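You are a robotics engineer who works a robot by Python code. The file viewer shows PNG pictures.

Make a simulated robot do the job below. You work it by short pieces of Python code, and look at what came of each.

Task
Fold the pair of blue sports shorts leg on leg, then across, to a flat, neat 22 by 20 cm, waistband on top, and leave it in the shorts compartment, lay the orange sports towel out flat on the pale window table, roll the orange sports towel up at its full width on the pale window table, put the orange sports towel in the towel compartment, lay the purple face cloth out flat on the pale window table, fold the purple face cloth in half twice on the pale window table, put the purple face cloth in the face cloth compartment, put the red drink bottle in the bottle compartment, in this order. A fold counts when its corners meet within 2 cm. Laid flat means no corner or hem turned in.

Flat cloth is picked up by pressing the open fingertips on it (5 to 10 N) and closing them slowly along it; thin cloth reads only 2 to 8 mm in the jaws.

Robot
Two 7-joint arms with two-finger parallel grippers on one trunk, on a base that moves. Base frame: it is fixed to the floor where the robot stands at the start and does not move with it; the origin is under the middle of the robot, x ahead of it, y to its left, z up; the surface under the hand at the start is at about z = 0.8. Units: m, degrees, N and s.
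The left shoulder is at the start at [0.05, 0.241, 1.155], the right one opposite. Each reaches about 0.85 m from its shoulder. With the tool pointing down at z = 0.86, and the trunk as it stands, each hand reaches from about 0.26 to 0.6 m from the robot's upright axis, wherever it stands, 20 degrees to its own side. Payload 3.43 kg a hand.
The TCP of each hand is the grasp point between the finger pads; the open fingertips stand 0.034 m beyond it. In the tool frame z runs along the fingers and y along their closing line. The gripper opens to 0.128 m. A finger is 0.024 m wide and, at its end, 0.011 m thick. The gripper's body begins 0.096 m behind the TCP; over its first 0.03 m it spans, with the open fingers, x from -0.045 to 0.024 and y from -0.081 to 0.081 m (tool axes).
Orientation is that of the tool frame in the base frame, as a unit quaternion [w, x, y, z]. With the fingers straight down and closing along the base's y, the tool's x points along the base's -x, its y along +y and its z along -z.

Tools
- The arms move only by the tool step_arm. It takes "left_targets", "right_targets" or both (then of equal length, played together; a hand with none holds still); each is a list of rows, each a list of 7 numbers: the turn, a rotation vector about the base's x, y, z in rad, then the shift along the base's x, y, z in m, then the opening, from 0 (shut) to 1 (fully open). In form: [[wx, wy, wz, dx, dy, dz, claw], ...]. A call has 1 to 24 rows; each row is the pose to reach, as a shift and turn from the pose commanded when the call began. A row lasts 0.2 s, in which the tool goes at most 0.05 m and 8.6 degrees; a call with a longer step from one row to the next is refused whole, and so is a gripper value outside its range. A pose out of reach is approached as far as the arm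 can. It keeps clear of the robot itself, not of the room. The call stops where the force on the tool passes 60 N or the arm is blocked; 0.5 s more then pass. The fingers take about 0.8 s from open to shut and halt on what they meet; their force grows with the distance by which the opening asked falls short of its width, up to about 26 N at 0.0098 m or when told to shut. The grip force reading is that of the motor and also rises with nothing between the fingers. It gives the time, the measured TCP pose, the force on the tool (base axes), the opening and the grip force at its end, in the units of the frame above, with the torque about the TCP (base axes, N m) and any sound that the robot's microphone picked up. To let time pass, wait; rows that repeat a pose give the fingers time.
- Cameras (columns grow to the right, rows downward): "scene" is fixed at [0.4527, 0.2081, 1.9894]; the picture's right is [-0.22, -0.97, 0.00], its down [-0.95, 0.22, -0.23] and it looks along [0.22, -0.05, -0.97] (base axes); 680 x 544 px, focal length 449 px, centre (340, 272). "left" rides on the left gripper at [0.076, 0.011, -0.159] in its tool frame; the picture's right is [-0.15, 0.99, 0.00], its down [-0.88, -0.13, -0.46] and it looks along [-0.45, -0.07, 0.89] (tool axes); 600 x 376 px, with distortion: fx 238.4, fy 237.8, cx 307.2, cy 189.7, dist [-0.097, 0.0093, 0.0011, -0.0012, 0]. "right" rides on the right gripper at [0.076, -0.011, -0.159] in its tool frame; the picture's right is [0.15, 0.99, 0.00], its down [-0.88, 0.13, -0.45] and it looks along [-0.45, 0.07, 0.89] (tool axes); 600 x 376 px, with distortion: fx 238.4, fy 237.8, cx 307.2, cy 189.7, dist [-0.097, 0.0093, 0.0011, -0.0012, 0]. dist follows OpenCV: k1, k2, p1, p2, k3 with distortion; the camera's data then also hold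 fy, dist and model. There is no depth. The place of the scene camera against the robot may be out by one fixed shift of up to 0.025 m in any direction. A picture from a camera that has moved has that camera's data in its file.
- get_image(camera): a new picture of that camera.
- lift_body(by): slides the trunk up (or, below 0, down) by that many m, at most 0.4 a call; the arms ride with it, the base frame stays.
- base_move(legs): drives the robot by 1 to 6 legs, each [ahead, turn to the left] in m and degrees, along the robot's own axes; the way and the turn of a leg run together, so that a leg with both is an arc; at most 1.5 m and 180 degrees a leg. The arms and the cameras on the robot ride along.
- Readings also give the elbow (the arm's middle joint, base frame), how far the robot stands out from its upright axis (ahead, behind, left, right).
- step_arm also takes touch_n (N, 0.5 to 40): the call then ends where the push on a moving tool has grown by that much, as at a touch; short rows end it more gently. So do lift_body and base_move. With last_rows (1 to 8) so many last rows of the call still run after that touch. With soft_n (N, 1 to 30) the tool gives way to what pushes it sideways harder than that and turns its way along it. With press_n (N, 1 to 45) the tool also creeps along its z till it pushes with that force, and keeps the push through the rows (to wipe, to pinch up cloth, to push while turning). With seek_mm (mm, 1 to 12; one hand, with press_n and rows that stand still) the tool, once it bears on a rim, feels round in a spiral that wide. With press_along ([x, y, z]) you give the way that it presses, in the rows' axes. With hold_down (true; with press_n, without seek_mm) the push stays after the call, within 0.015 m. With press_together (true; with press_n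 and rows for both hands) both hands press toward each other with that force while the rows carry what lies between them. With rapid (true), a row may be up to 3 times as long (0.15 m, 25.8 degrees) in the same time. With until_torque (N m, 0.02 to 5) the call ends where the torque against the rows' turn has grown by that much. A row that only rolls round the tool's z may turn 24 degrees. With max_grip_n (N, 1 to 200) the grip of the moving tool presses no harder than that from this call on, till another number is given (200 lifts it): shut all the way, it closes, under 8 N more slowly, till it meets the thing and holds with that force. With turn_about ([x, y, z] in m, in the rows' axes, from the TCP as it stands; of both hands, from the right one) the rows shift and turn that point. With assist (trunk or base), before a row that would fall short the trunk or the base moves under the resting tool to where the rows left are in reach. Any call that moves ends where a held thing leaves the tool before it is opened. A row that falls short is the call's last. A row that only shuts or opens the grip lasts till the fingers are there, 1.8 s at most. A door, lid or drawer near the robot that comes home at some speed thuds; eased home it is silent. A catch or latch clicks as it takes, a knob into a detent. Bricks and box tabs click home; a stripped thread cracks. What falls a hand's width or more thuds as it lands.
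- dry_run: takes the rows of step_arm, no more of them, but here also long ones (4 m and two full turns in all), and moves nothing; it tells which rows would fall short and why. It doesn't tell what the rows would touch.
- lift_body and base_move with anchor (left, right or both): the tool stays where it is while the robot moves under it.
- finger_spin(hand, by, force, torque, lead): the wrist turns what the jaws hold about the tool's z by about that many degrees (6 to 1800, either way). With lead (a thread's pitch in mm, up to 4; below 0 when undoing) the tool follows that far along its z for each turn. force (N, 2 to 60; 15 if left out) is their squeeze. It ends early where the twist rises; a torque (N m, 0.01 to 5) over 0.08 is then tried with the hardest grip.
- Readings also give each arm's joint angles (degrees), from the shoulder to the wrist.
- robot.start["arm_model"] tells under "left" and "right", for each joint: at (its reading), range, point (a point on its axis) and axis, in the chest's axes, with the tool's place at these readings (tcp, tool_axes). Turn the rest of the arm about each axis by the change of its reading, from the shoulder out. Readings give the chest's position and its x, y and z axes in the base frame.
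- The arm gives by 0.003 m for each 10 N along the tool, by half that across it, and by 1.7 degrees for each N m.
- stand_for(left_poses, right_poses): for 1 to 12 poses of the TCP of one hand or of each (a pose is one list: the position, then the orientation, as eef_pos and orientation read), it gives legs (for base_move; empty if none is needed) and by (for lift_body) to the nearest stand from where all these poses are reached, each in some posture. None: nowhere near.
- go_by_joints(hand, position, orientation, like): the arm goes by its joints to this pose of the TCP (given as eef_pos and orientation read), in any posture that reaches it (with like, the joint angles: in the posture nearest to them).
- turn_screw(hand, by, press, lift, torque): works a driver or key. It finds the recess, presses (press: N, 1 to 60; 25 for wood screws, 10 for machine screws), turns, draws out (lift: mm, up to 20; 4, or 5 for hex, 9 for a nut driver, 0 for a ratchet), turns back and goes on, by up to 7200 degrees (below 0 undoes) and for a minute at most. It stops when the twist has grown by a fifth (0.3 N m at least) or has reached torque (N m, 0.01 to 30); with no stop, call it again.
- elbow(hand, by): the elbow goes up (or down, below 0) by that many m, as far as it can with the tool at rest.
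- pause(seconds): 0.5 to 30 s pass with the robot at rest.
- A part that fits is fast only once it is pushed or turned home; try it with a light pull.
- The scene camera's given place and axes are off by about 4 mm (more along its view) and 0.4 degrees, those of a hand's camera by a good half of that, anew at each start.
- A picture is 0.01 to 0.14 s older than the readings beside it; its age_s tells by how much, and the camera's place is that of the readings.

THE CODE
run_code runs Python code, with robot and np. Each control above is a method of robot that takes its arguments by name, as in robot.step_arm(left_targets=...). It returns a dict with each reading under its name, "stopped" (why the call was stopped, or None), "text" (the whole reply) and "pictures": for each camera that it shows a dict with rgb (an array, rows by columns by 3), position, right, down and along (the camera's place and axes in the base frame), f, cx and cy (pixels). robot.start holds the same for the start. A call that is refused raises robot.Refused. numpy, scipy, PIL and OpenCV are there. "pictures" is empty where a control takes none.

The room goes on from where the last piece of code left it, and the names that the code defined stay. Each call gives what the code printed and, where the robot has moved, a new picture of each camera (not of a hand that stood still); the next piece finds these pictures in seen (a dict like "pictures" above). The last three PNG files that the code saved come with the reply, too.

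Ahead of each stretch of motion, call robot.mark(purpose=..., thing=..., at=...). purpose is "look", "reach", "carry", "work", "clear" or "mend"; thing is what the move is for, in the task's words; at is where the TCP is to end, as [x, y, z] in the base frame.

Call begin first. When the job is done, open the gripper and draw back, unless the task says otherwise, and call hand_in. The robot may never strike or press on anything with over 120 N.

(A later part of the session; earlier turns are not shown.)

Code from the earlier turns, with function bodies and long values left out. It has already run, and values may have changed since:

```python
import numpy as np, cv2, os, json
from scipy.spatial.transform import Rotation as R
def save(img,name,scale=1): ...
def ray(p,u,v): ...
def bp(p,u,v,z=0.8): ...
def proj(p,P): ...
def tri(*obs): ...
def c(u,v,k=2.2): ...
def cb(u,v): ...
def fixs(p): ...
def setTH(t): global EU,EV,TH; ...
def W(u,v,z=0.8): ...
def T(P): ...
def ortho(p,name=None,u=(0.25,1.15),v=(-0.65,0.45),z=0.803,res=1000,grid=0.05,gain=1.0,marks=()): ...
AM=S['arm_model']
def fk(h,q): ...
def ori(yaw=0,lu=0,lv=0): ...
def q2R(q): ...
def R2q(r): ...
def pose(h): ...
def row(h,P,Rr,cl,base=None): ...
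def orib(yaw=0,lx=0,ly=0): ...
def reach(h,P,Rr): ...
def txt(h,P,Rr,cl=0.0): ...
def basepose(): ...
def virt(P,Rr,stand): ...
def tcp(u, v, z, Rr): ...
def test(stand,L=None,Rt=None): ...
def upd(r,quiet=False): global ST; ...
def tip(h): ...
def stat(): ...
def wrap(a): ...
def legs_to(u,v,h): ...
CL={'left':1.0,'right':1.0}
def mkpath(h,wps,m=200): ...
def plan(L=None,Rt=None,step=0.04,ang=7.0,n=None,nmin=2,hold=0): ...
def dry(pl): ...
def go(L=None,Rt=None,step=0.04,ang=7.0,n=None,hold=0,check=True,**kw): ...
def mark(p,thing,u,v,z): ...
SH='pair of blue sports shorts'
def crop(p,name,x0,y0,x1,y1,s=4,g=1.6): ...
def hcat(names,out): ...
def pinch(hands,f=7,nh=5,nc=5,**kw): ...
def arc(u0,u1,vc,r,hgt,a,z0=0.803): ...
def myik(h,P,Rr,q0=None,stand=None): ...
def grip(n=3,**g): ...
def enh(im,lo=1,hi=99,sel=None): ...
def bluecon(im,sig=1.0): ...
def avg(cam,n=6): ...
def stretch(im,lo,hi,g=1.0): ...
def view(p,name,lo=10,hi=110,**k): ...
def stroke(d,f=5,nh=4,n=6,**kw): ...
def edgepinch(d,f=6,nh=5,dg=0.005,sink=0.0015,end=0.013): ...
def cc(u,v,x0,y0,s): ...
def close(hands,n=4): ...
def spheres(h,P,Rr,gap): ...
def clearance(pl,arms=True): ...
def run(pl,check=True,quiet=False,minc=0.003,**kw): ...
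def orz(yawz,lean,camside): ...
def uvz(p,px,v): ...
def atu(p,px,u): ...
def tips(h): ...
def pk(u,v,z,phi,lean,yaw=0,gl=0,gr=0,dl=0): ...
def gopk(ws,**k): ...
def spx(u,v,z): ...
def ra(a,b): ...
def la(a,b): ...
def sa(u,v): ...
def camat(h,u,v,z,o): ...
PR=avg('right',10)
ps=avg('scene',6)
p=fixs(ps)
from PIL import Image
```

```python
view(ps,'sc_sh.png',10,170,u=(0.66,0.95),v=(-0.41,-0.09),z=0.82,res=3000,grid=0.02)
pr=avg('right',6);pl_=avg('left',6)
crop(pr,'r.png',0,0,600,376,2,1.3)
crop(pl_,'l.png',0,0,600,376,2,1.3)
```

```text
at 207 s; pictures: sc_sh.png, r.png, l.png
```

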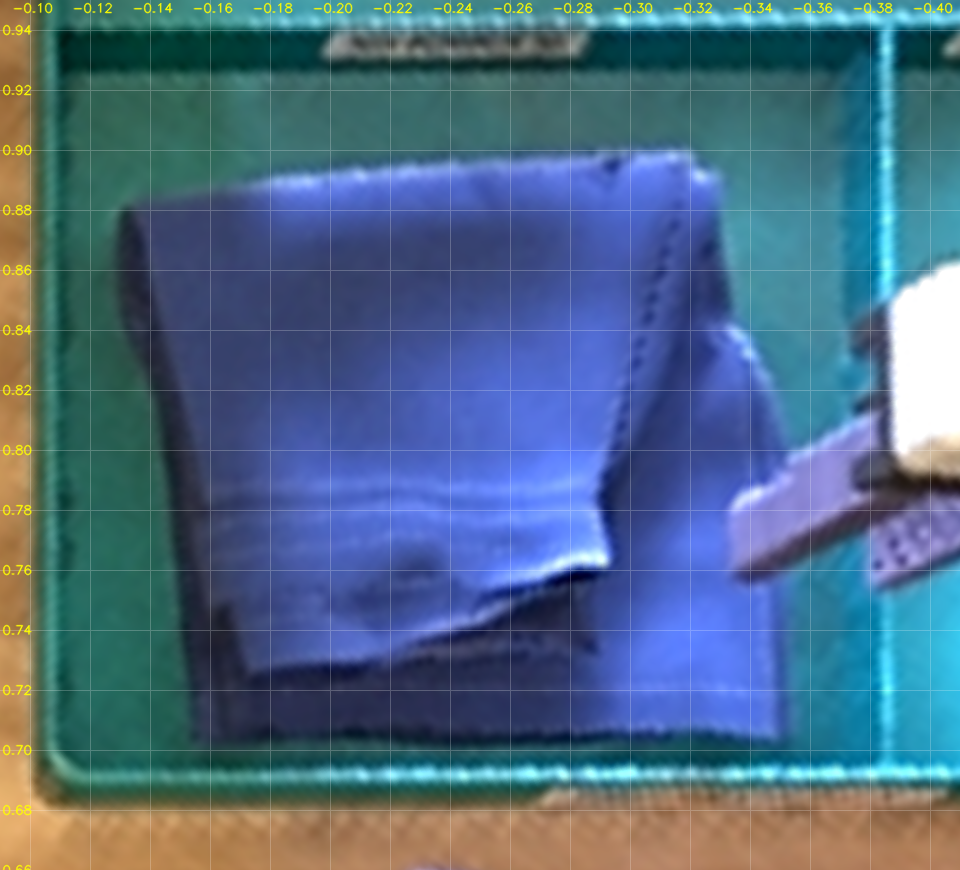

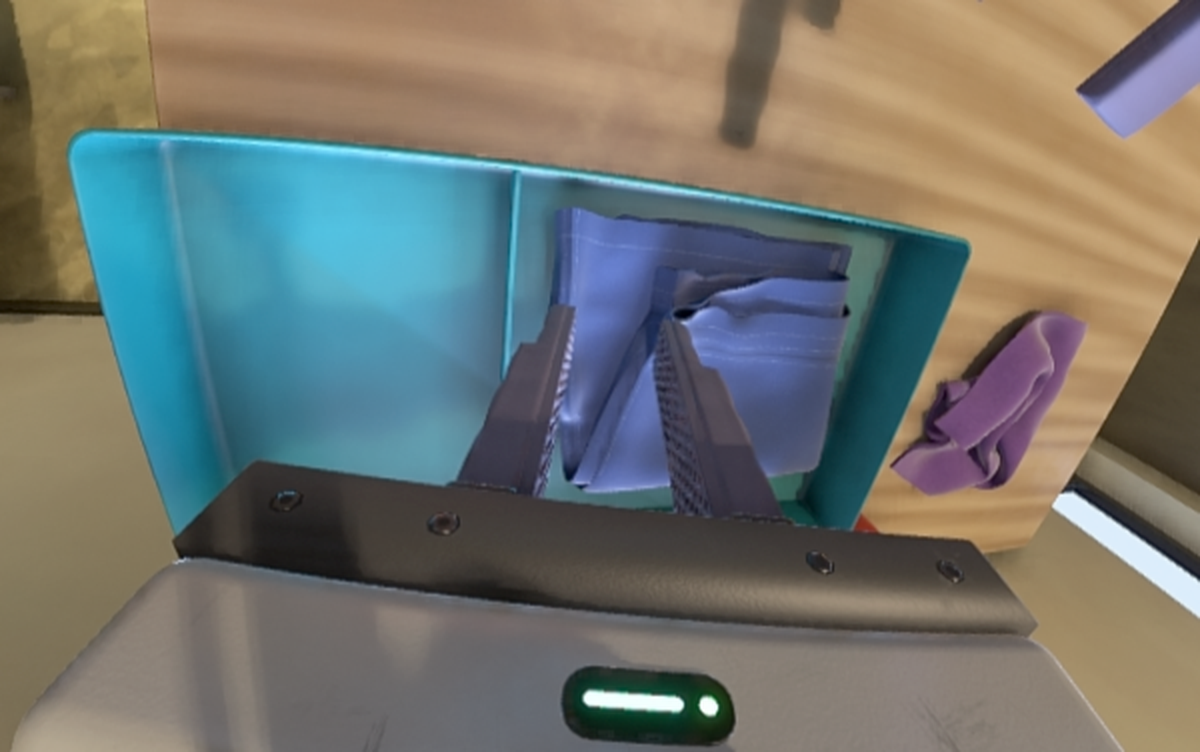

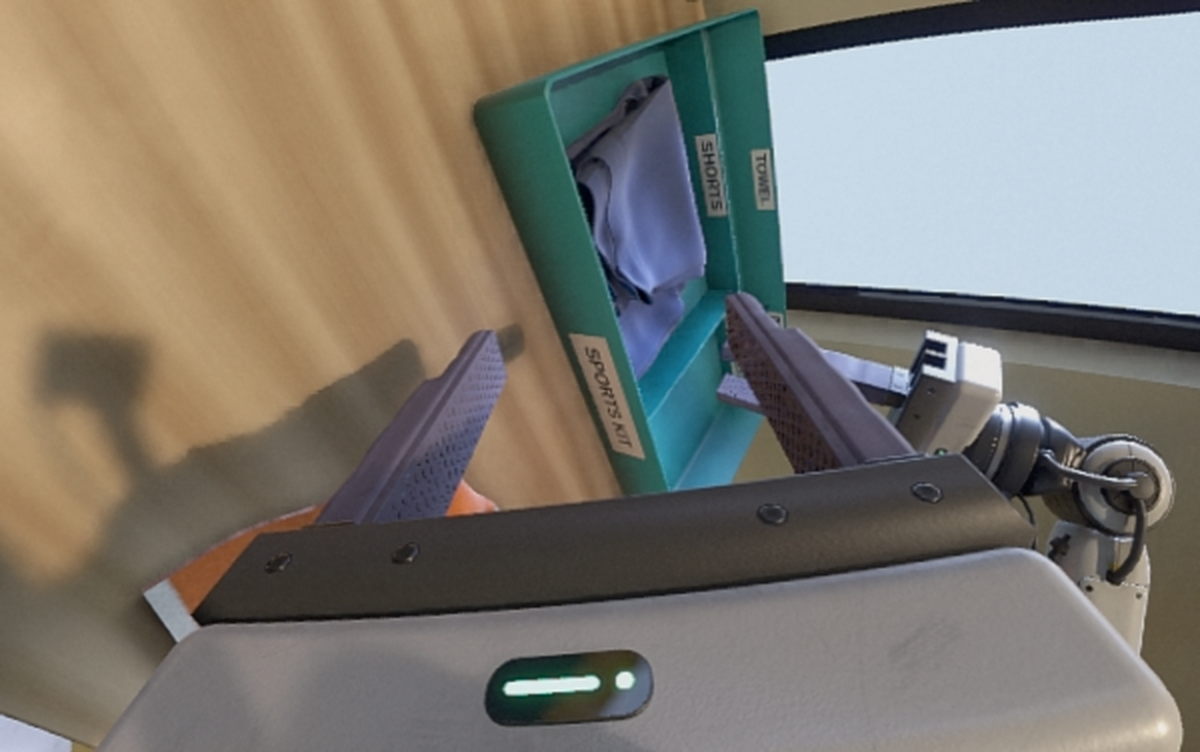

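```python
pr=avg('right',12)
crop(pr,'r.png',265,85,445,255,6,1.5)
pl_=avg('left',12)
crop(pl_,'l.png',265,25,385,195,6,1.5)
view(pr,'r_or.png',10,170,u=(0.66,0.95),v=(-0.41,-0.09),z=0.825,res=3000,grid=0.02)
print(robot.start['text'][:1500])
```

```text
time: 0.0
left_eef_pos: [0.3953, 0.1952, 1.1384]
left_orientation: [-0.001, 0.001, 1.0, -0.001]
left_force: [0.0, 0.0, 0.0]
left_moment: [0.0, 0.0, 0.0]
left_finger_gap: 0.1281
left_gripper_force: 0.0
left_joint angles: [135.1, 42.6, -106.4, 102.8, 124.9, -97.9, 57.7]
left_elbow: [0.224, 0.437, 1.322]
right_eef_pos: [0.4965, -0.1081, 1.0895]
right_orientation: [0.001, 0.0, 1.0, 0.0]
right_force: [0.0, 0.0, 0.0]
right_moment: [0.0, 0.0, 0.0]
right_finger_gap: 0.1281
right_gripper_force: 0.1
right_joint angles: [116.3, 22.9, -98.3, 79.1, -66.7, 96.7, -124.2]
right_elbow: [0.314, -0.343, 1.282]
trunk travel left (down, up): [-0.326, 0.075]
robot x, y, heading: [0.0027, 0.001, -0.3]
stands out: [0.54, 0.28, 0.5, 0.41]
chest position: [0.0, -0.0, 1.155]
chest axes: [[1.0, 0.0, 0.0], [0.0, 1.0, 0.0], [0.0, 0.0, 1.0]]
at 207 s; pictures: r.png, l.png, r_or.png
```

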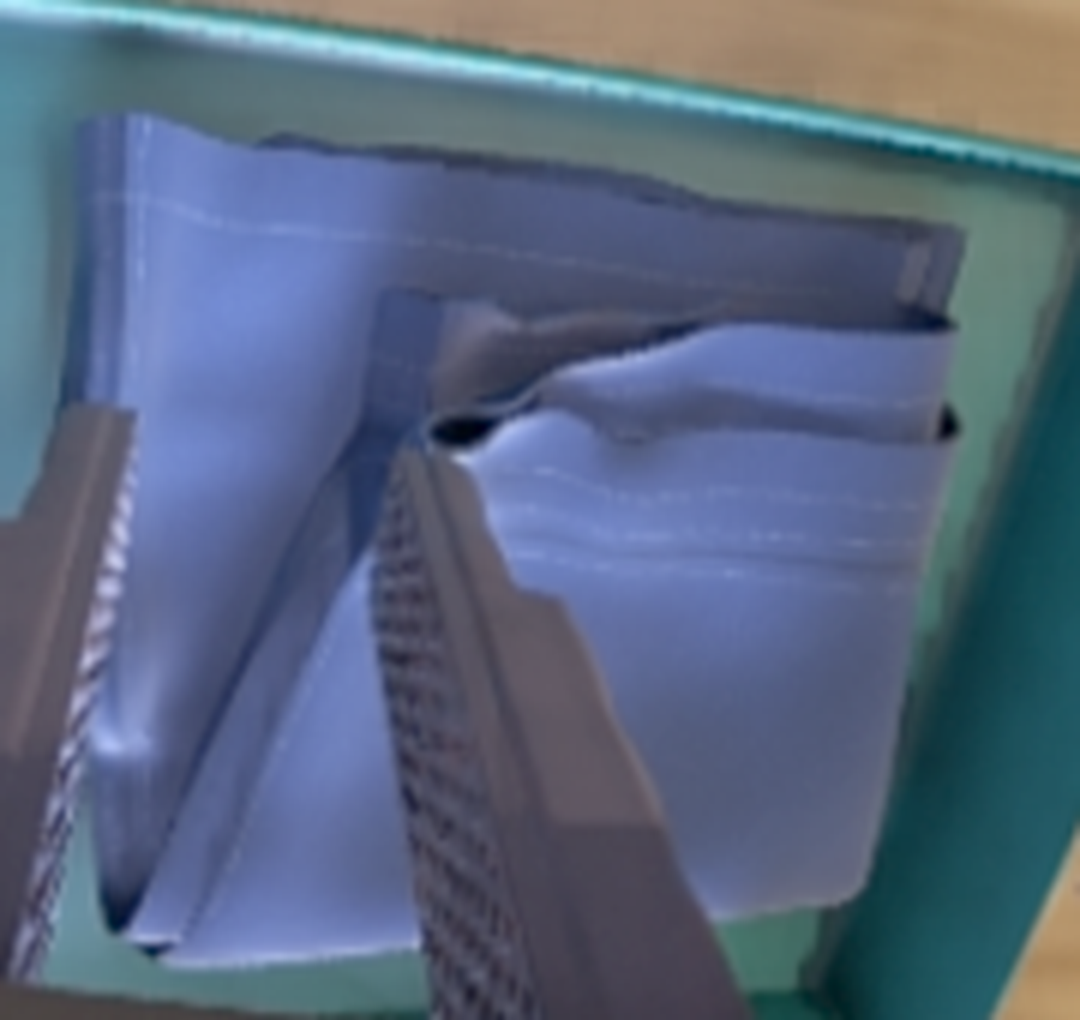

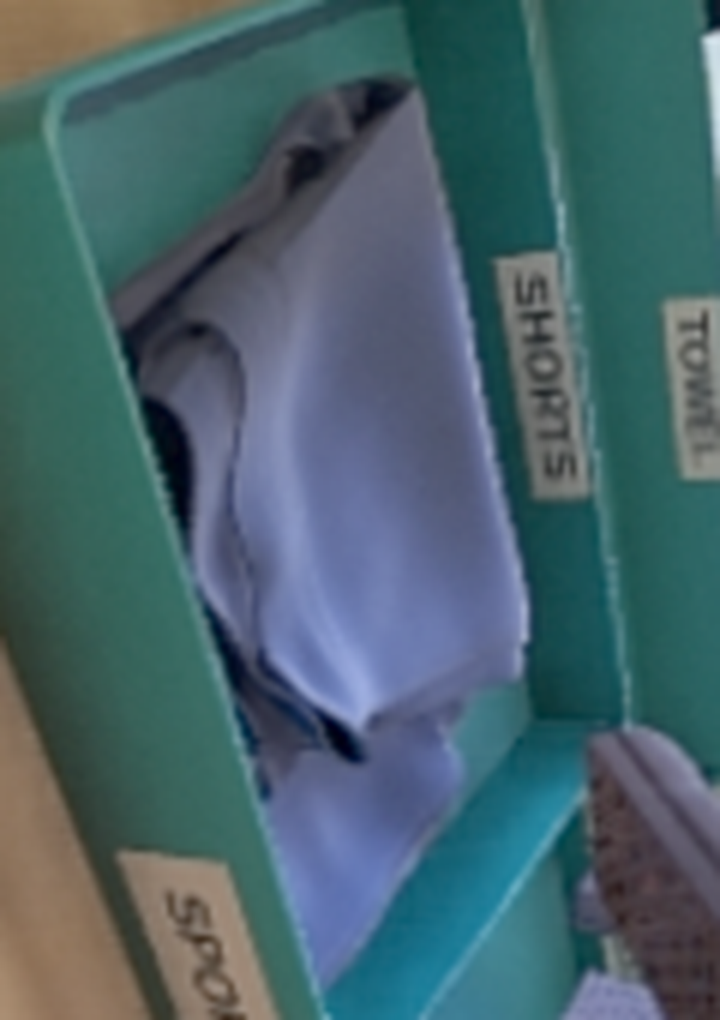

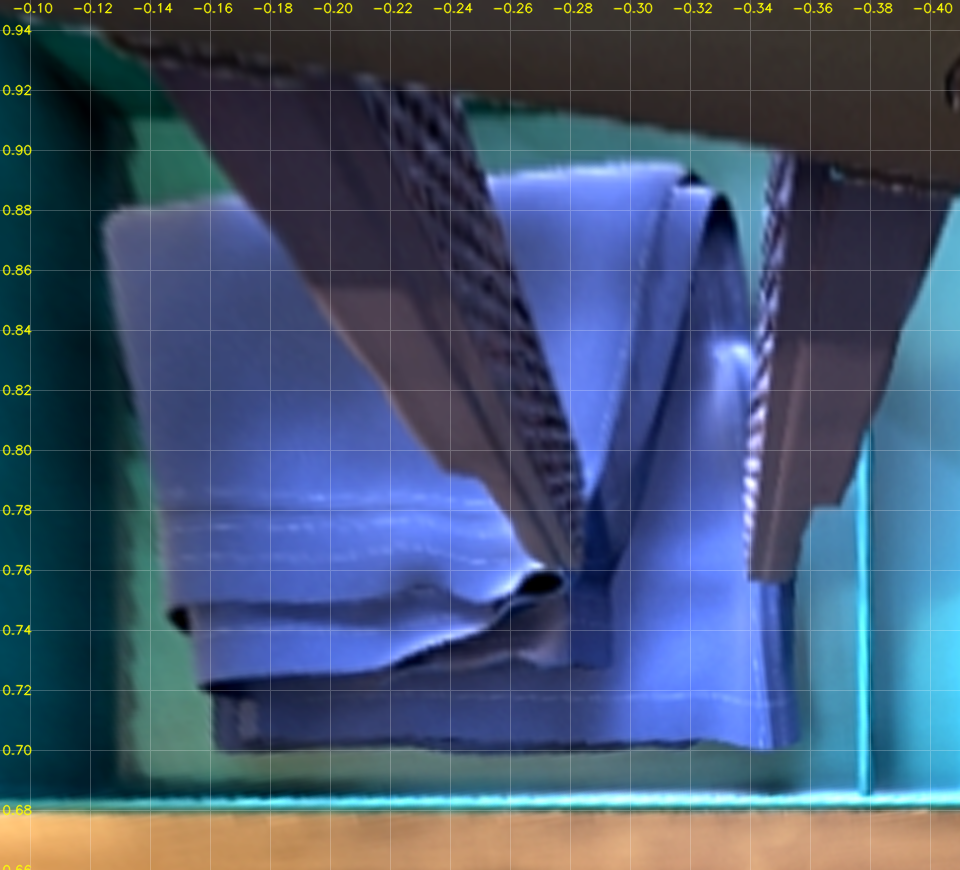

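```python
rr=lambda x,y:(pr,*cc(x,y,265,85,6));ll=lambda x,y:(pl_,*cc(x,y,265,25,6))
for nm,a,b in[('corner',rr(432,436),ll(362,755)),('L1 ridge',rr(470,452),ll(362,728)),('L1 dip',rr(555,408),ll(262,650)),('L1 left',rr(950,440),ll(225,330)),('L2 left',rr(950,330),ll(160,400)),('lowcorner',rr(385,292),ll(268,797)),('fold R',rr(165,965),ll(525,645)),('fold L',rr(865,888),ll(416,85))]:
    print(nm,tri(a,b))
```

```text
corner (array([0.8038, 0.0284, 0.8416]), [0.0010057629054066842, 0.0010057629054067451])
L1 ridge (array([0.8026, 0.0364, 0.8427]), [0.0006245760111990427, 0.0006245760111991905])
L1 dip (array([0.7878, 0.0589, 0.821 ]), [6.077586467823002e-05, 6.077586467843827e-05])
L1 left (array([0.7484, 0.1354, 0.842 ]), [0.00022316329936918902, 0.00022316329936937073])
L2 left (array([0.7292, 0.1201, 0.838 ]), [0.0003769837650047308, 0.00037698376500467376])
lowcorner (array([0.7867, 0.0154, 0.8196]), [0.0036783186074877713, 0.003678318607487841])
fold R (array([0.9456, 0.0482, 0.8262]), [0.002288609976242563, 0.002288609976242656])
fold L (array([0.8523, 0.21  , 0.8351]), [0.0005611196565571023, 0.0005611196565571803])
at 207 s; pictures: none, as the robot has not moved
```

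```python
def body(h,u,v,z,Rr,gap,stand=None,q0=None):
    P_=tcp(u,v,z,Rr);a,b=spheres(h,P_,Rr,gap)
    q,e,pts,d=myik(h,P_,Rr,q0,stand)
    fa=np.array([W(*(pts[3]+(pts[5]-pts[3])*t)) for t in np.linspace(0,0.85,6)]+[W(*(pts[1]+(pts[3]-pts[1])*t)) for t in(0.4,0.7)])
    return np.vstack([a,fa]),np.r_[b,[0.058,0.05,0.045,0.042,0.042,0.042,0.05,0.05]],q,e,d
def sep(A,B):
    D=np.linalg.norm(A[0][:,None]-B[0][None],axis=2)-A[1][:,None]-B[1][None];return D.min(),np.unravel_index(D.argmin(),D.shape)
def trayclr(A):
    # min distance of spheres to the tray's walls (thin upright plates)
    Pt=np.array([T(x) for x in A[0]]);m=9
    for (u0,u1,v0,v1,zt) in[(0.682,0.689,-0.56,-0.1,0.858),(0.928,0.936,-0.56,-0.1,0.852),(0.685,0.93,-0.381,-0.375,0.852),(0.685,1.035,-0.104,-0.097,0.858),(0.685,1.035,-0.56,-0.552,0.858),(1.03,1.037,-0.56,-0.1,0.858),(0.93,1.035,-0.46,-0.454,0.852)]:
        d=np.sqrt(np.maximum(0,np.maximum(u0-Pt[:,0],Pt[:,0]-u1))**2+np.maximum(0,np.maximum(v0-Pt[:,1],Pt[:,1]-v1))**2+np.maximum(0,Pt[:,2]-zt)**2)-A[1]
        m=min(m,d.min())
    return m
print(np.round(AM['left']['range']),np.round(AM['right']['range']))
for hd in(-20,-10):
    st=(0.113,-0.223,hd)
    Rs_=[]
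    for az in(50,60,70):
        for lean in(40,50):
            for cs in(1,-1):
                Rr=orz(az,lean,cs);B=body('right',0.768,-0.268,0.829,Rr,0.028,st)
                B2=body('right',0.735,-0.263,0.829,Rr,0.004,st,B[2])
                print(hd,'R',az,lean,cs,'e',round(B[3],4),'d',round(B[4],3),np.round(B[2]),'tray',round(trayclr(B),3),round(trayclr(B2),3))
    for yaw in(0,-45,-90):
        for lu,lv in((-5,25),(-12,25),(-15,35)):
            A=body('left',0.802,-0.33,0.81,ori(yaw,lu,lv),0.0,st)
            print(hd,'L',yaw,lu,lv,'e',round(A[3],4),'d',round(A[4],3),np.round(A[2]),[round(sep(A,body('right',0.768,-0.268,0.829,orz(60,50,cs),0.028,st))[0],3) for cs in(1,-1)])
```

```text
[[ -66.  170.]
 [ -23.  147.]
 [-147.  147.]
 [   2.  144.]
 [-164.  164.]
 [-115.  115.]
 [-172.  172.]] [[ -66.  170.]
 [ -23.  147.]
 [-147.  147.]
 [   2.  144.]
 [-164.  164.]
 [-115.  115.]
 [-172.  172.]]
-20 R 50 40 1 e 0.0 d 0.595 [  80.   -9. -100.   34.  -65.   43. -128.] tray 0.022 0.003
-20 R 50 40 -1 e 0.0 d 0.595 [  88.  -12. -126.   34.  -30.   37.   43.] tray 0.021 0.003
-20 R 50 50 1 e 0.0 d 0.579 [  76.   -1.  -96.   45.  -64.   33. -133.] tray -0.005 -0.0
-20 R 50 50 -1 e 0.0 d 0.579 [  89.   -7. -132.   45.   -2.   24.   20.] tray -0.003 -0.0
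-20 R 60 40 1 e 0.0048 d 0.611 [  78.  -20.  -94.    8.  -55.   57. -156.] tray 0.021 0.01
-20 R 60 40 -1 e 0.0048 d 0.611 [ 78. -20. -98.   8. -51.  57.  24.] tray 0.022 0.01
-20 R 60 50 1 e 0.0001 d 0.607 [  74.  -10.  -88.   22.  -53.   49. -160.] tray -0.005 -0.005
-20 R 60 50 -1 e 0.0 d 0.607 [  77.  -11. -103.   22.  -36.   47.   17.] tray -0.003 0.002
-20 R 70 40 1 e 0.0259 d 0.611 [  78.  -19.  -92.    8.  -54.   61. -165.] tray 0.028 0.017
-20 R 70 40 -1 e 0.0259 d 0.611 [ 79. -19. -97.   8. -49.  61.  14.] tray 0.021 0.017
-20 R 70 50 1 e 0.0219 d 0.611 [  72.  -16.  -53.   10.  -84.   62. -172.] tray 0.006 -0.004
-20 R 70 50 -1 e 0.0218 d 0.611 [ 75. -16. -92.   8. -42.  60.   5.] tray -0.004 -0.005
-20 L 0 -5 25 e 0.0 d 0.582 [ 64.  14. -41.  43.  60. -78.  34.] [np.float64(-0.009), np.float64(0.004)]
-20 L 0 -12 25 e 0.0 d 0.555 [ 58.  17. -41.  57.  54. -75.  41.] [np.float64(-0.022), np.float64(-0.014)]
-20 L 0 -15 35 e 0.0 d 0.537 [ 51.  22. -37.  65.  59. -67.  38.] [np.float64(-0.01), np.float64(-0.01)]
-20 L -45 -5 25 e 0.0 d 0.582 [ 66.  15. -46.  43.  64. -76. -10.] [np.float64(-0.023), np.float64(-0.016)]
-20 L -45 -12 25 e 0.0 d 0.555 [ 61.  20. -49.  57.  60. -72.  -1.] [np.float64(-0.024), np.float64(-0.029)]
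-20 L -45 -15 35 e 0.0 d 0.537 [ 54.  26. -45.  65.  65. -62.  -4.] [np.float64(-0.011), np.float64(-0.011)]
-20 L -90 -5 25 e 0.0 d 0.582 [ 67.  16. -49.  43.  67. -75. -54.] [np.float64(-0.002), np.float64(-0.006)]
-20 L -90 -12 25 e 0.0 d 0.554 [ 63.  22. -55.  57.  65. -69. -45.] [np.float64(-0.01), np.float64(-0.01)]
-20 L -90 -15 35 e 0.0 d 0.537 [ 56.  28. -51.  65.  69. -60. -48.] [np.float64(-0.011), np.float64(-0.011)]
-10 R 50 40 1 e 0.0 d 0.553 [  84.   11. -104.   58.  -73.   36. -111.] tray 0.022 0.003
-10 R 50 40 -1 e 0.0212 d 0.543 [ 102.    0. -147.   62. -164.  -18. -164.] tray 0.021 0.003
-10 R 50 50 1 e 0.0 d 0.538 [  80.   17. -102.   64.  -71.   24. -117.] tray -0.005 -0.0
-10 R 50 50 -1 e 0.0055 d 0.54 [  98.    6. -140.   64. -164.  -14. -172.] tray -0.003 -0.0
-10 R 60 40 1 e 0.0 d 0.575 [  81.    8.  -98.   47.  -63.   45. -134.] tray 0.021 0.01
-10 R 60 40 -1 e 0.0 d 0.575 [  94.    2. -132.   47.  -17.   35.   28.] tray 0.022 0.01
-10 R 60 50 1 e 0.0 d 0.565 [  75.   14.  -92.   52.  -59.   38. -143.] tray -0.005 -0.005
-10 R 60 50 -1 e 0.0 d 0.565 [  90.    8. -129.   52.   -3.   29.   11.] tray -0.003 0.002
-10 R 70 40 1 e 0.0 d 0.601 [  79.    0.  -93.   28.  -56.   57. -156.] tray 0.028 0.017
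-10 R 70 40 -1 e 0.0 d 0.601 [  83.   -0. -110.   28.  -37.   54.   21.] tray 0.021 0.017
-10 R 70 50 1 e 0.0 d 0.596 [  74.    6.  -87.   33.  -51.   54. -164.] tray 0.006 -0.004
-10 R 70 50 -1 e 0.0 d 0.597 [  80.    5. -108.   33.  -27.   50.   10.] tray -0.004 -0.005
-10 L 0 -5 25 e 0.0107 d 0.611 [ 78.  -8. -43.   8.  63. -68.  19.] [np.float64(-0.009), np.float64(0.004)]
-10 L 0 -12 25 e 0.0 d 0.597 [ 68.  -1. -45.  33.  56. -69.  31.] [np.float64(-0.022), np.float64(-0.014)]
-10 L 0 -15 35 e 0.0 d 0.578 [ 60.   6. -41.  46.  60. -64.  29.] [np.float64(-0.01), np.float64(-0.01)]
-10 L -45 -5 25 e 0.0106 d 0.611 [ 78.  -8. -43.   8.  63. -68. -26.] [np.float64(-0.023), np.float64(-0.016)]
-10 L -45 -12 25 e 0.0 d 0.597 [ 69.   0. -49.  33.  60. -68. -14.] [np.float64(-0.024), np.float64(-0.029)]
-10 L -45 -15 35 e 0.0 d 0.578 [ 61.   7. -46.  46.  64. -62. -15.] [np.float64(-0.011), np.float64(-0.011)]
-10 L -90 -5 25 e 0.0106 d 0.611 [ 78.  -8. -45.   8.  64. -68. -71.] [np.float64(-0.002), np.float64(-0.006)]
-10 L -90 -12 25 e 0.0 d 0.596 [ 70.   1. -52.  33.  63. -67. -58.] [np.float64(-0.01), np.float64(-0.01)]
-10 L -90 -15 35 e 0.0 d 0.578 [ 62.   8. -50.  46.  67. -61. -59.] [np.float64(-0.011), np.float64(-0.011)]
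at 207 s; pictures: none, as the robot has not moved
```

```python
import itertools
res_=[]
for hd in(-15,-20,-25):
    st=(0.113,-0.223,hd)
    RB=[]
    for az,lean,yw in itertools.product((45,55,65),(35,43),(0,-25,25)):
        Rr=orz(az,lean,1)*R.from_rotvec([0,0,np.radians(yw)]);B=body('right',0.765,-0.268,0.829,Rr,0.026,st)
        if B[3]<0.001 and B[4]<0.603 and trayclr(B)>0.003: RB.append(((az,lean,yw),B))
    LB=[]
    for yaw,lu,lv in itertools.product((30,0,-30,-60,-90,-120),(5,0,-5),(15,25,35,45)):
        A=body('left',0.808,-0.332,0.81,ori(yaw,lu,lv),0.0,st)
        if A[3]<0.001 and A[4]<0.603: LB.append(((yaw,lu,lv),A))
    for (a,A),(b,B) in itertools.product(LB,RB):
        s_,ix=sep(A,B);res_.append((round(float(s_),3),hd,a,b,tuple(int(i) for i in ix)))
res_.sort(key=lambda x:-x[0])
for x in res_[:25]: print(x)
```

```text
(0.029, -25, (0, 5, 35), (45, 43, -25), (1, 5))
(0.029, -25, (-30, 5, 45), (45, 43, -25), (8, 1))
(0.025, -20, (0, 0, 35), (45, 43, -25), (3, 0))
(0.025, -25, (0, 0, 35), (45, 43, -25), (3, 0))
(0.024, -20, (0, 0, 35), (55, 43, -25), (1, 5))
(0.023, -20, (-30, 0, 45), (45, 43, -25), (11, 22))
(0.023, -25, (0, 5, 45), (45, 43, -25), (3, 0))
(0.023, -25, (-30, 0, 45), (45, 43, -25), (11, 22))
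(0.023, -25, (-60, 5, 45), (45, 43, -25), (8, 1))
(0.023, -25, (-120, 5, 35), (45, 43, -25), (10, 2))
(0.022, -20, (-30, 0, 45), (55, 43, -25), (11, 22))
(0.022, -25, (0, 5, 35), (45, 43, 0), (3, 0))
(0.02, -20, (0, 0, 45), (55, 43, -25), (3, 0))
(0.02, -25, (-30, 5, 45), (45, 43, 0), (8, 1))
(0.019, -15, (0, -5, 35), (45, 43, -25), (12, 22))
(0.019, -20, (0, -5, 35), (45, 43, -25), (12, 22))
(0.019, -25, (30, 5, 35), (45, 43, -25), (28, 22))
(0.019, -25, (0, -5, 35), (45, 43, -25), (12, 22))
(0.019, -25, (-30, 5, 35), (45, 43, -25), (11, 22))
(0.019, -25, (-90, 5, 45), (45, 43, -25), (8, 1))
(0.018, -20, (30, 0, 35), (55, 43, -25), (28, 23))
(0.018, -20, (0, 0, 45), (45, 43, -25), (3, 0))
(0.018, -25, (30, 5, 45), (45, 43, -25), (3, 0))
(0.018, -25, (0, 0, 45), (45, 43, -25), (3, 0))
(0.017, -20, (0, 0, 35), (45, 43, 0), (3, 1))
at 207 s; pictures: none, as the robot has not moved
```

```python
tv=lambda d:np.array([d@EU,d@EV,d[2]])
RG=orz(55,43,1)*R.from_rotvec([0,0,np.radians(-25)])
print('z',tv(RG.apply([0,0,1])).round(2),'y',tv(RG.apply([0,1,0])).round(2),'x',tv(RG.apply([1,0,0])).round(2))
LI=ori(-50,-30,22)
for st in((0.113,-0.223,19.8),(0.113,-0.223,0),(0.113,-0.223,-20)):
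    print(test(st,[(0.71,-0.21,0.93,LI)],[(0.745,-0.305,0.885,RG)]))
print(clearance(plan([(0.71,-0.21,0.93,LI,0.02)],[(0.745,-0.305,0.885,RG,0.028)])))
```

```text
z [ 0.39  0.56 -0.73] y [0.03 0.79 0.62] x [-0.92  0.27 -0.29]
every row is in reach
every row is in reach
every row is in reach
(0.064, 9, (5, 0))
at 207 s; pictures: scene
```

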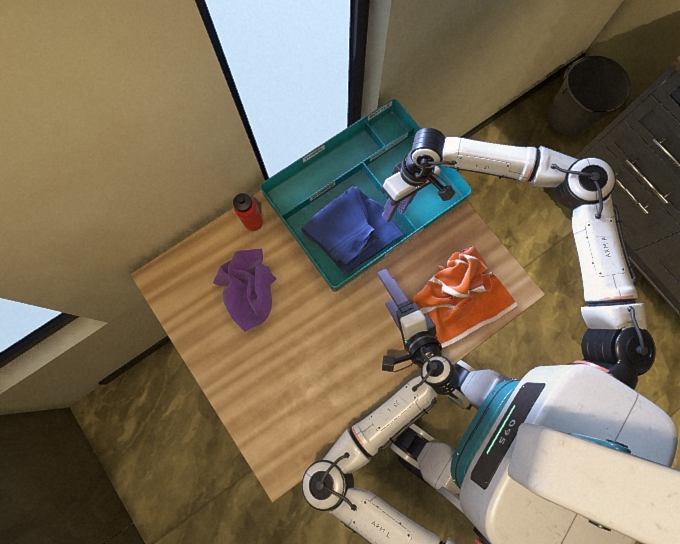

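```python
mark('reach',SH,0.745,-0.305,0.885)
r=go([(0.71,-0.21,0.93,LI,0.02)],[(0.745,-0.305,0.885,RG,0.028)])
if r is not None and not r.get('stopped'):
    r=upd(robot.base_move(legs=[[0,-39.5]],anchor='both'));print(r.get('stopped'))
```

```text
t=210.0 base [ 0.1134 -0.2228] 19.8 chestz 1.1544
   left tip [ 0.7091 -0.2103  0.9301] gap 0.0198 gf 0.0 F [0.2 1.7 1. ] q [ 68  -6 -60  71  52 -74  -6]
   right tip [ 0.7454 -0.3052  0.8842] gap 0.0291 gf 0.0 F [-2.1 -0.   0.4] q [  96   73 -110  104  -88   33 -121]
t=216.4 base [ 0.1116 -0.225 ] -20.4 chestz 1.1545
   left tip [ 0.7094 -0.2172  0.9299] gap 0.0198 gf 0.1 F [ 1.9  0.2 -0.2] q [ 49  49 -41 116  53 -83  18]
   right tip [ 0.7441 -0.3119  0.8836] gap 0.0291 gf 0.0 F [-1.4  0.5  0.1] q [  84    5  -95   52  -66   45 -154]
None
at 216 s; pictures: scene, right, left
```

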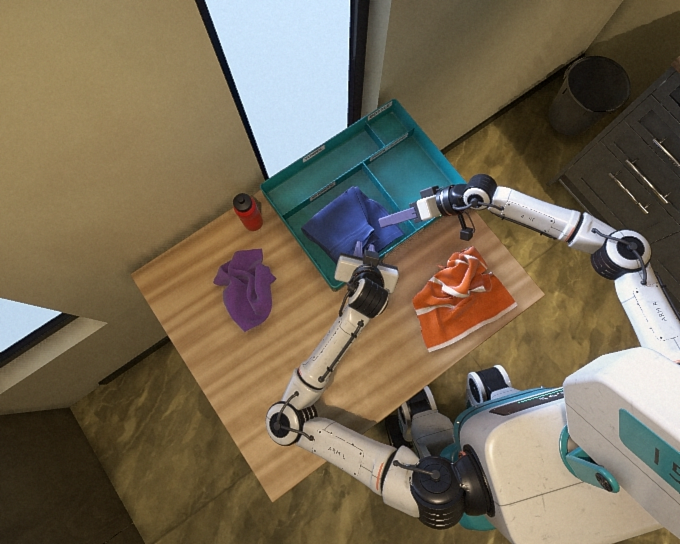

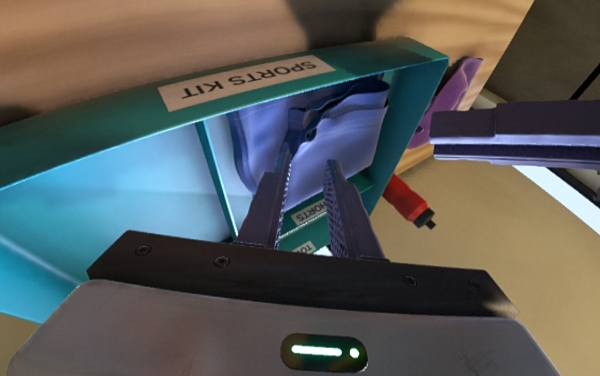

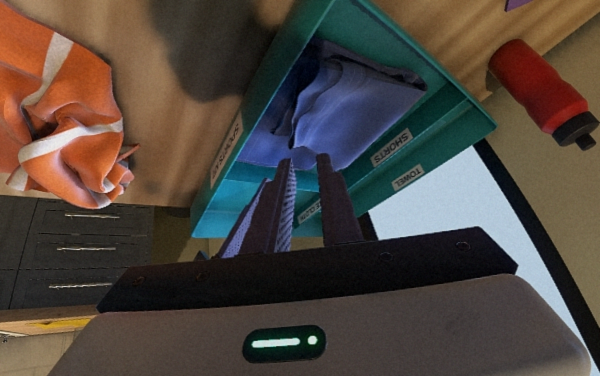

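```python
pr2=avg('right',8);pl2=avg('left',10)
def marks(p,name,pts,x0,y0,x1,y1,s=6,g=1.6):
    im=np.clip(p['rgb'][y0:y1,x0:x1].astype(float)/255,0,1)**(1/g)*255
    im=cv2.resize(im.astype(np.uint8),None,fx=s,fy=s,interpolation=cv2.INTER_CUBIC)
    for i,q in enumerate(pts):
        m=proj(p,W(*q));x,y=int((m[0]-x0+.5)*s),int((m[1]-y0+.5)*s)
        cv2.drawMarker(im,(x,y),(255,255,0),cv2.MARKER_CROSS,12,1);cv2.putText(im,str(i),(x+6,y-6),0,0.5,(255,255,0),1)
    Image.fromarray(im).save(name)
yv=tv(RG.apply([0,1,0]));c=np.array([0.767,-0.268,0.832])
pts=[(0.753,-0.2827,0.8416),(0.755,-0.275,0.843),(0.75,-0.248,0.821),(0.732,-0.288,0.818),tuple(c+yv*0.0145),tuple(c-yv*0.0145),(0.808,-0.325,0.812)]
marks(pr2,'r.png',pts,220,60,400,200,6,1.7)
marks(pl2,'l.png',pts,230,30,440,190,5,2.0)
```

```text
at 216 s; pictures: r.png, l.png
```

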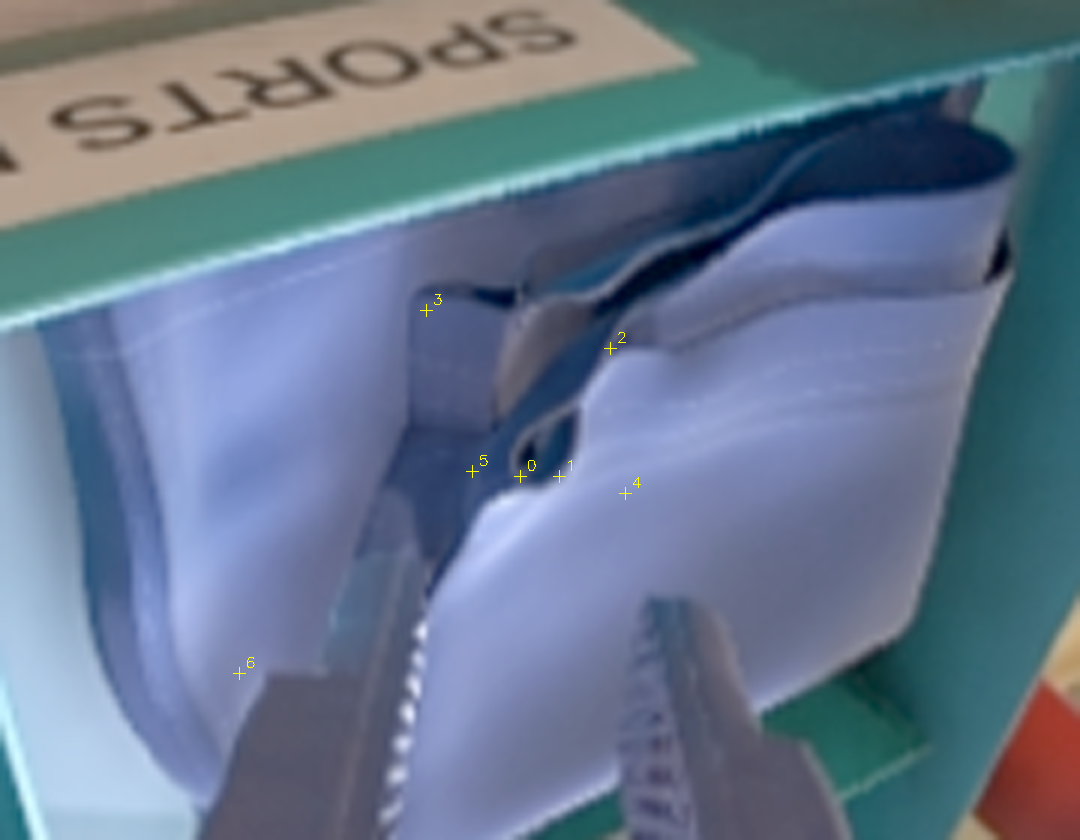

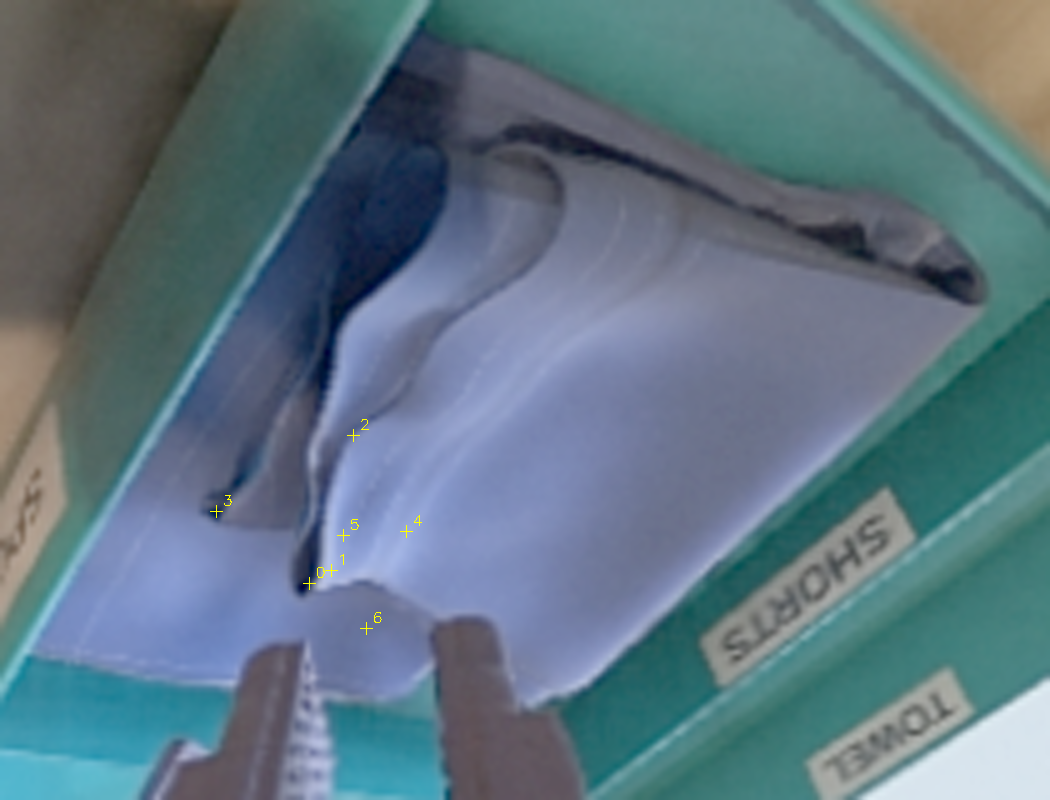

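```python
LP=ori(0,0,29);zv=tv(RG.apply([0,0,1]));c=np.array([0.768,-0.2705,0.832])
pre=c-0.045*zv
pl=plan([(0.79,-0.25,0.915,ori(-20,-8,29),None),(0.809,-0.325,0.875,LP,None),(0.809,-0.341,0.828,LP,None)],
        [(0.742,-0.312,0.88,RG,None),(*(c-0.055*zv),RG,None),(*pre,RG,None)],step=0.03)
print(clearance(pl),dry(pl))
A=body('left',0.809,-0.341,0.82,LP,0.02);B=body('right',*c,RG,0.029);print(sep(A,B),trayclr(A),trayclr(B))
```

```text
(0.032, 4, (5, 0)) every row is in reach
(np.float64(0.022026380174241265), (np.int64(1), np.int64(5))) 0.008040322700108194 0.021733957299868316
at 216 s; pictures: scene
```

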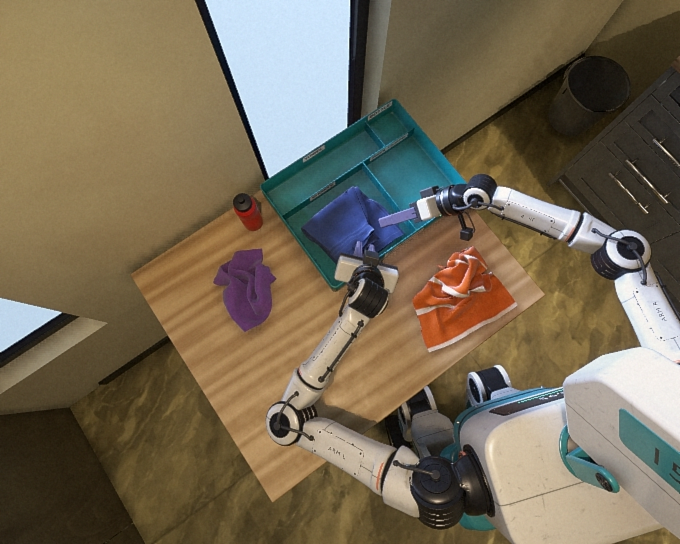

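```python
mark('reach',SH,0.768,-0.27,0.84)
r=run(pl)
r=upd(robot.step_arm(left_targets=[[0,0,0,0,0,0,float(CL['left'])]]*5,press_n=7,press_along=[0,0,-1],hold_down=True));print(r.get('stopped'))
r=go(None,[(*c,RG,None)],step=0.02)
pr2=avg('right',5);pl2=avg('left',6)
crop(pr2,'r.png',200,40,420,220,5,1.7);crop(pl2,'l.png',160,10,460,220,4,1.9)
```

```text
t=219.4 base [ 0.1116 -0.225 ] -20.4 chestz 1.1546
   left tip [ 0.8087 -0.3408  0.8287] gap 0.0198 gf 0.0 F [0.8 1.1 0.6] q [ 73   8 -38  22  64 -78  23]
   right tip [ 0.7504 -0.2951  0.865 ] gap 0.0291 gf 0.1 F [-0.8  1.   1.3] q [  82    0  -94   46  -66   46 -157]
t=220.5 base [ 0.1116 -0.225 ] -20.4 chestz 1.1546
   left tip [ 0.8087 -0.3405  0.8195] gap 0.0198 gf 0.1 F [2.  0.1 2.7] q [ 73   7 -38  20  64 -77  22]
   right tip [ 0.7505 -0.2956  0.865 ] gap 0.0291 gf 0.0 F [-0.8  1.   1.3] q [  82    0  -94   46  -66   46 -157]
None
t=221.5 base [ 0.1116 -0.225 ] -20.4 chestz 1.1546
   left tip [ 0.8087 -0.3407  0.818 ] gap 0.0195 gf 0.1 F [1.4 1.9 6.9] q [ 73   7 -37  19  64 -76  21]
   right tip [ 0.7672 -0.2698  0.8326] gap 0.0291 gf 0.3 F [-2.7  1.6  1.4] q [  77  -11  -91   26  -64   48 -168]
at 222 s; pictures: scene, right, left, r.png, l.png
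```

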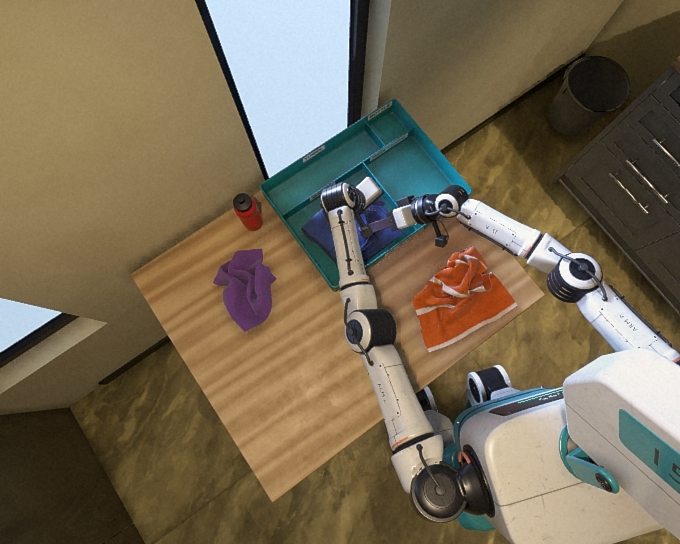

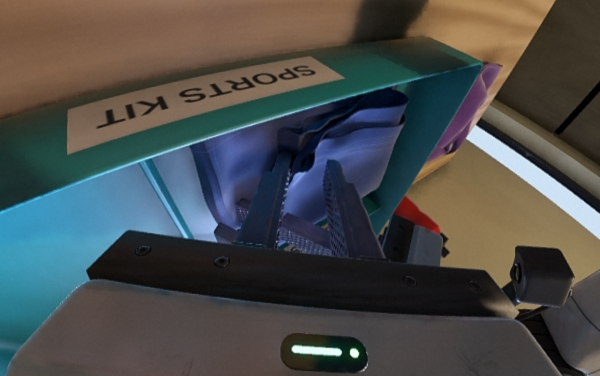

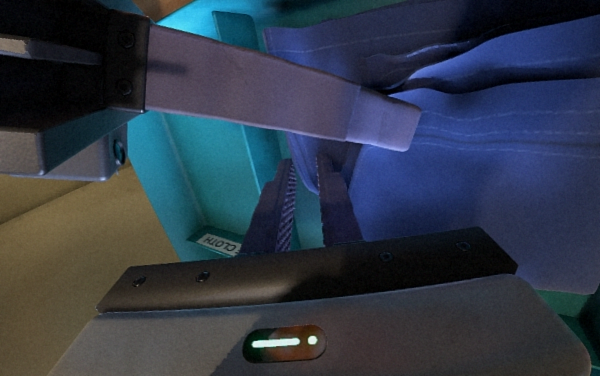

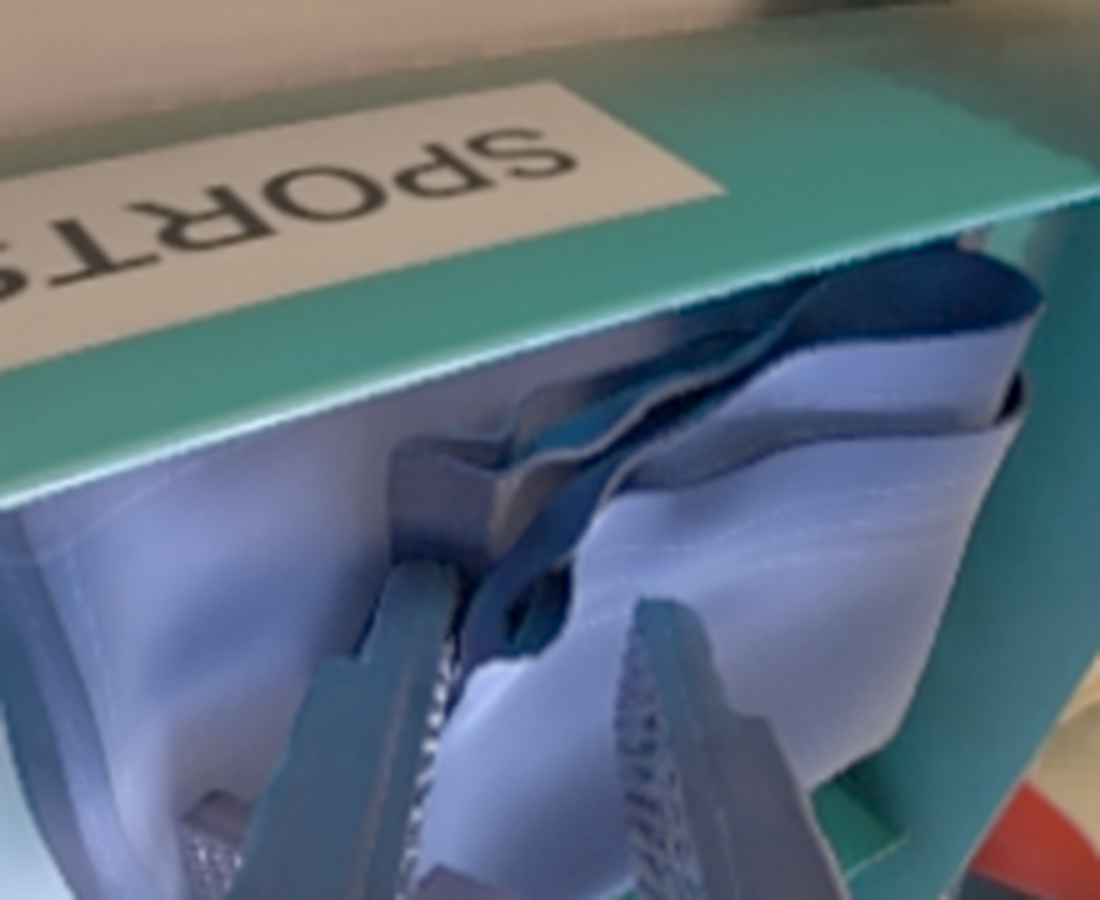

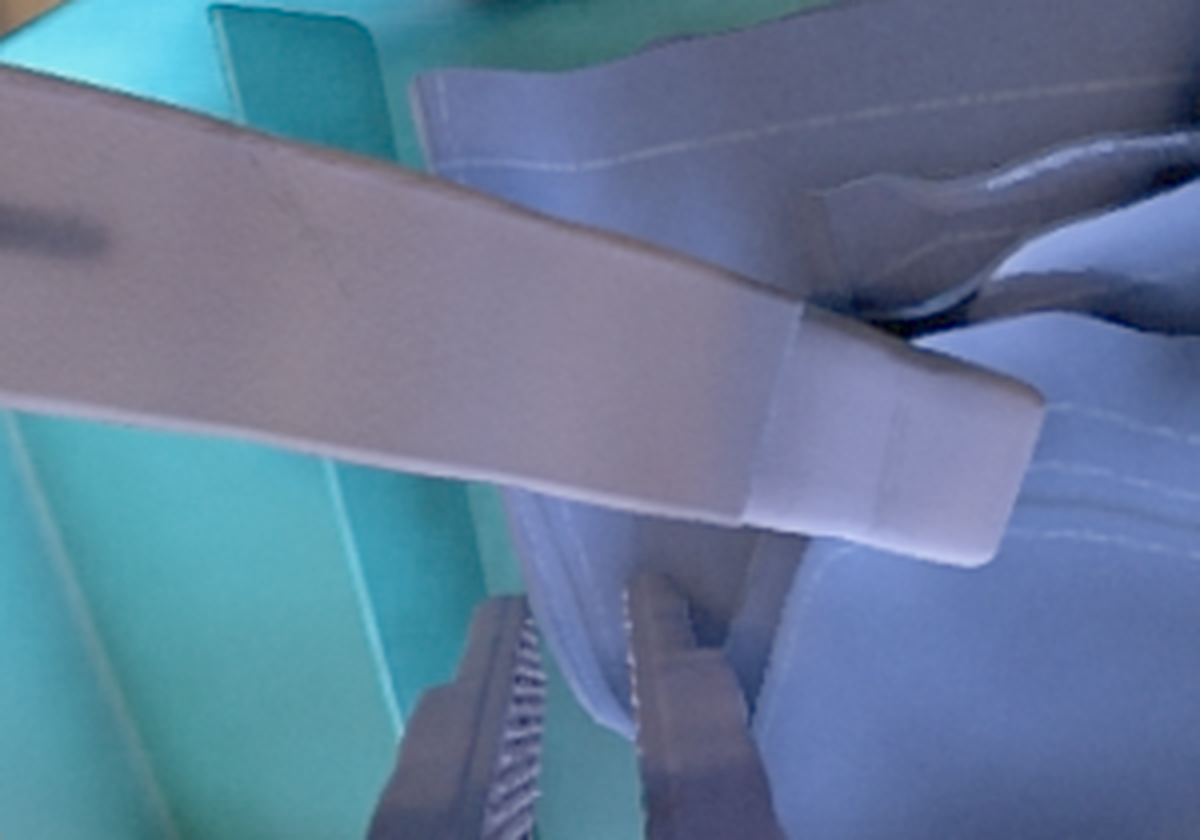

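```python
mark('work',SH,0.725,-0.285,0.85)
D=-0.005*RG.apply([0,1,0])
rows=[[0,0,0,*map(float,D*k),float(g/0.128)] for k,g in((0.5,0.021),(1,0.013),(1,0),(1,0))]
r=upd(robot.step_arm(right_targets=rows));CL['right']=0.
print(trayclr(body('right',0.734,-0.272,0.833,RG,0.004)))
r=go(None,[(0.755,-0.273,0.835,RG,0),(0.734,-0.272,0.833,RG,0)],step=0.008)
pr2=avg('right',5);pl2=avg('left',6);ps=avg('scene',5)
crop(pr2,'r.png',180,30,440,230,4,1.7);crop(pl2,'l.png',200,0,600,330,3,1.9)
view(ps,'sc_sh.png',10,170,u=(0.66,0.95),v=(-0.41,-0.09),z=0.82,res=2500,grid=0.02)
```

```text
t=222.8 base [ 0.1116 -0.225 ] -20.4 chestz 1.1545
   left tip [ 0.8088 -0.3408  0.8181] gap 0.0195 gf 0.1 F [1.5 1.7 6.6] q [ 73   7 -37  19  64 -76  21]
   right tip [ 0.7675 -0.2745  0.8291] gap 0.0036 gf 26.7 F [-1.9  1.9  0.1] q [  77  -11  -91   26  -63   48 -168]
0.0101180919899176
t=224.2 base [ 0.1116 -0.225 ] -20.4 chestz 1.1545
   left tip [ 0.8088 -0.3409  0.8181] gap 0.0195 gf 0.1 F [1.5 1.4 6.5] q [ 73   7 -37  19  64 -76  21]
   right tip [ 0.734  -0.2723  0.8336] gap 0.0036 gf 26.0 F [-0.3  1.8  1. ] q [  79    0  -97   51  -69   40 -153]
at 224 s; pictures: scene, right, r.png, l.png, sc_sh.png
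```

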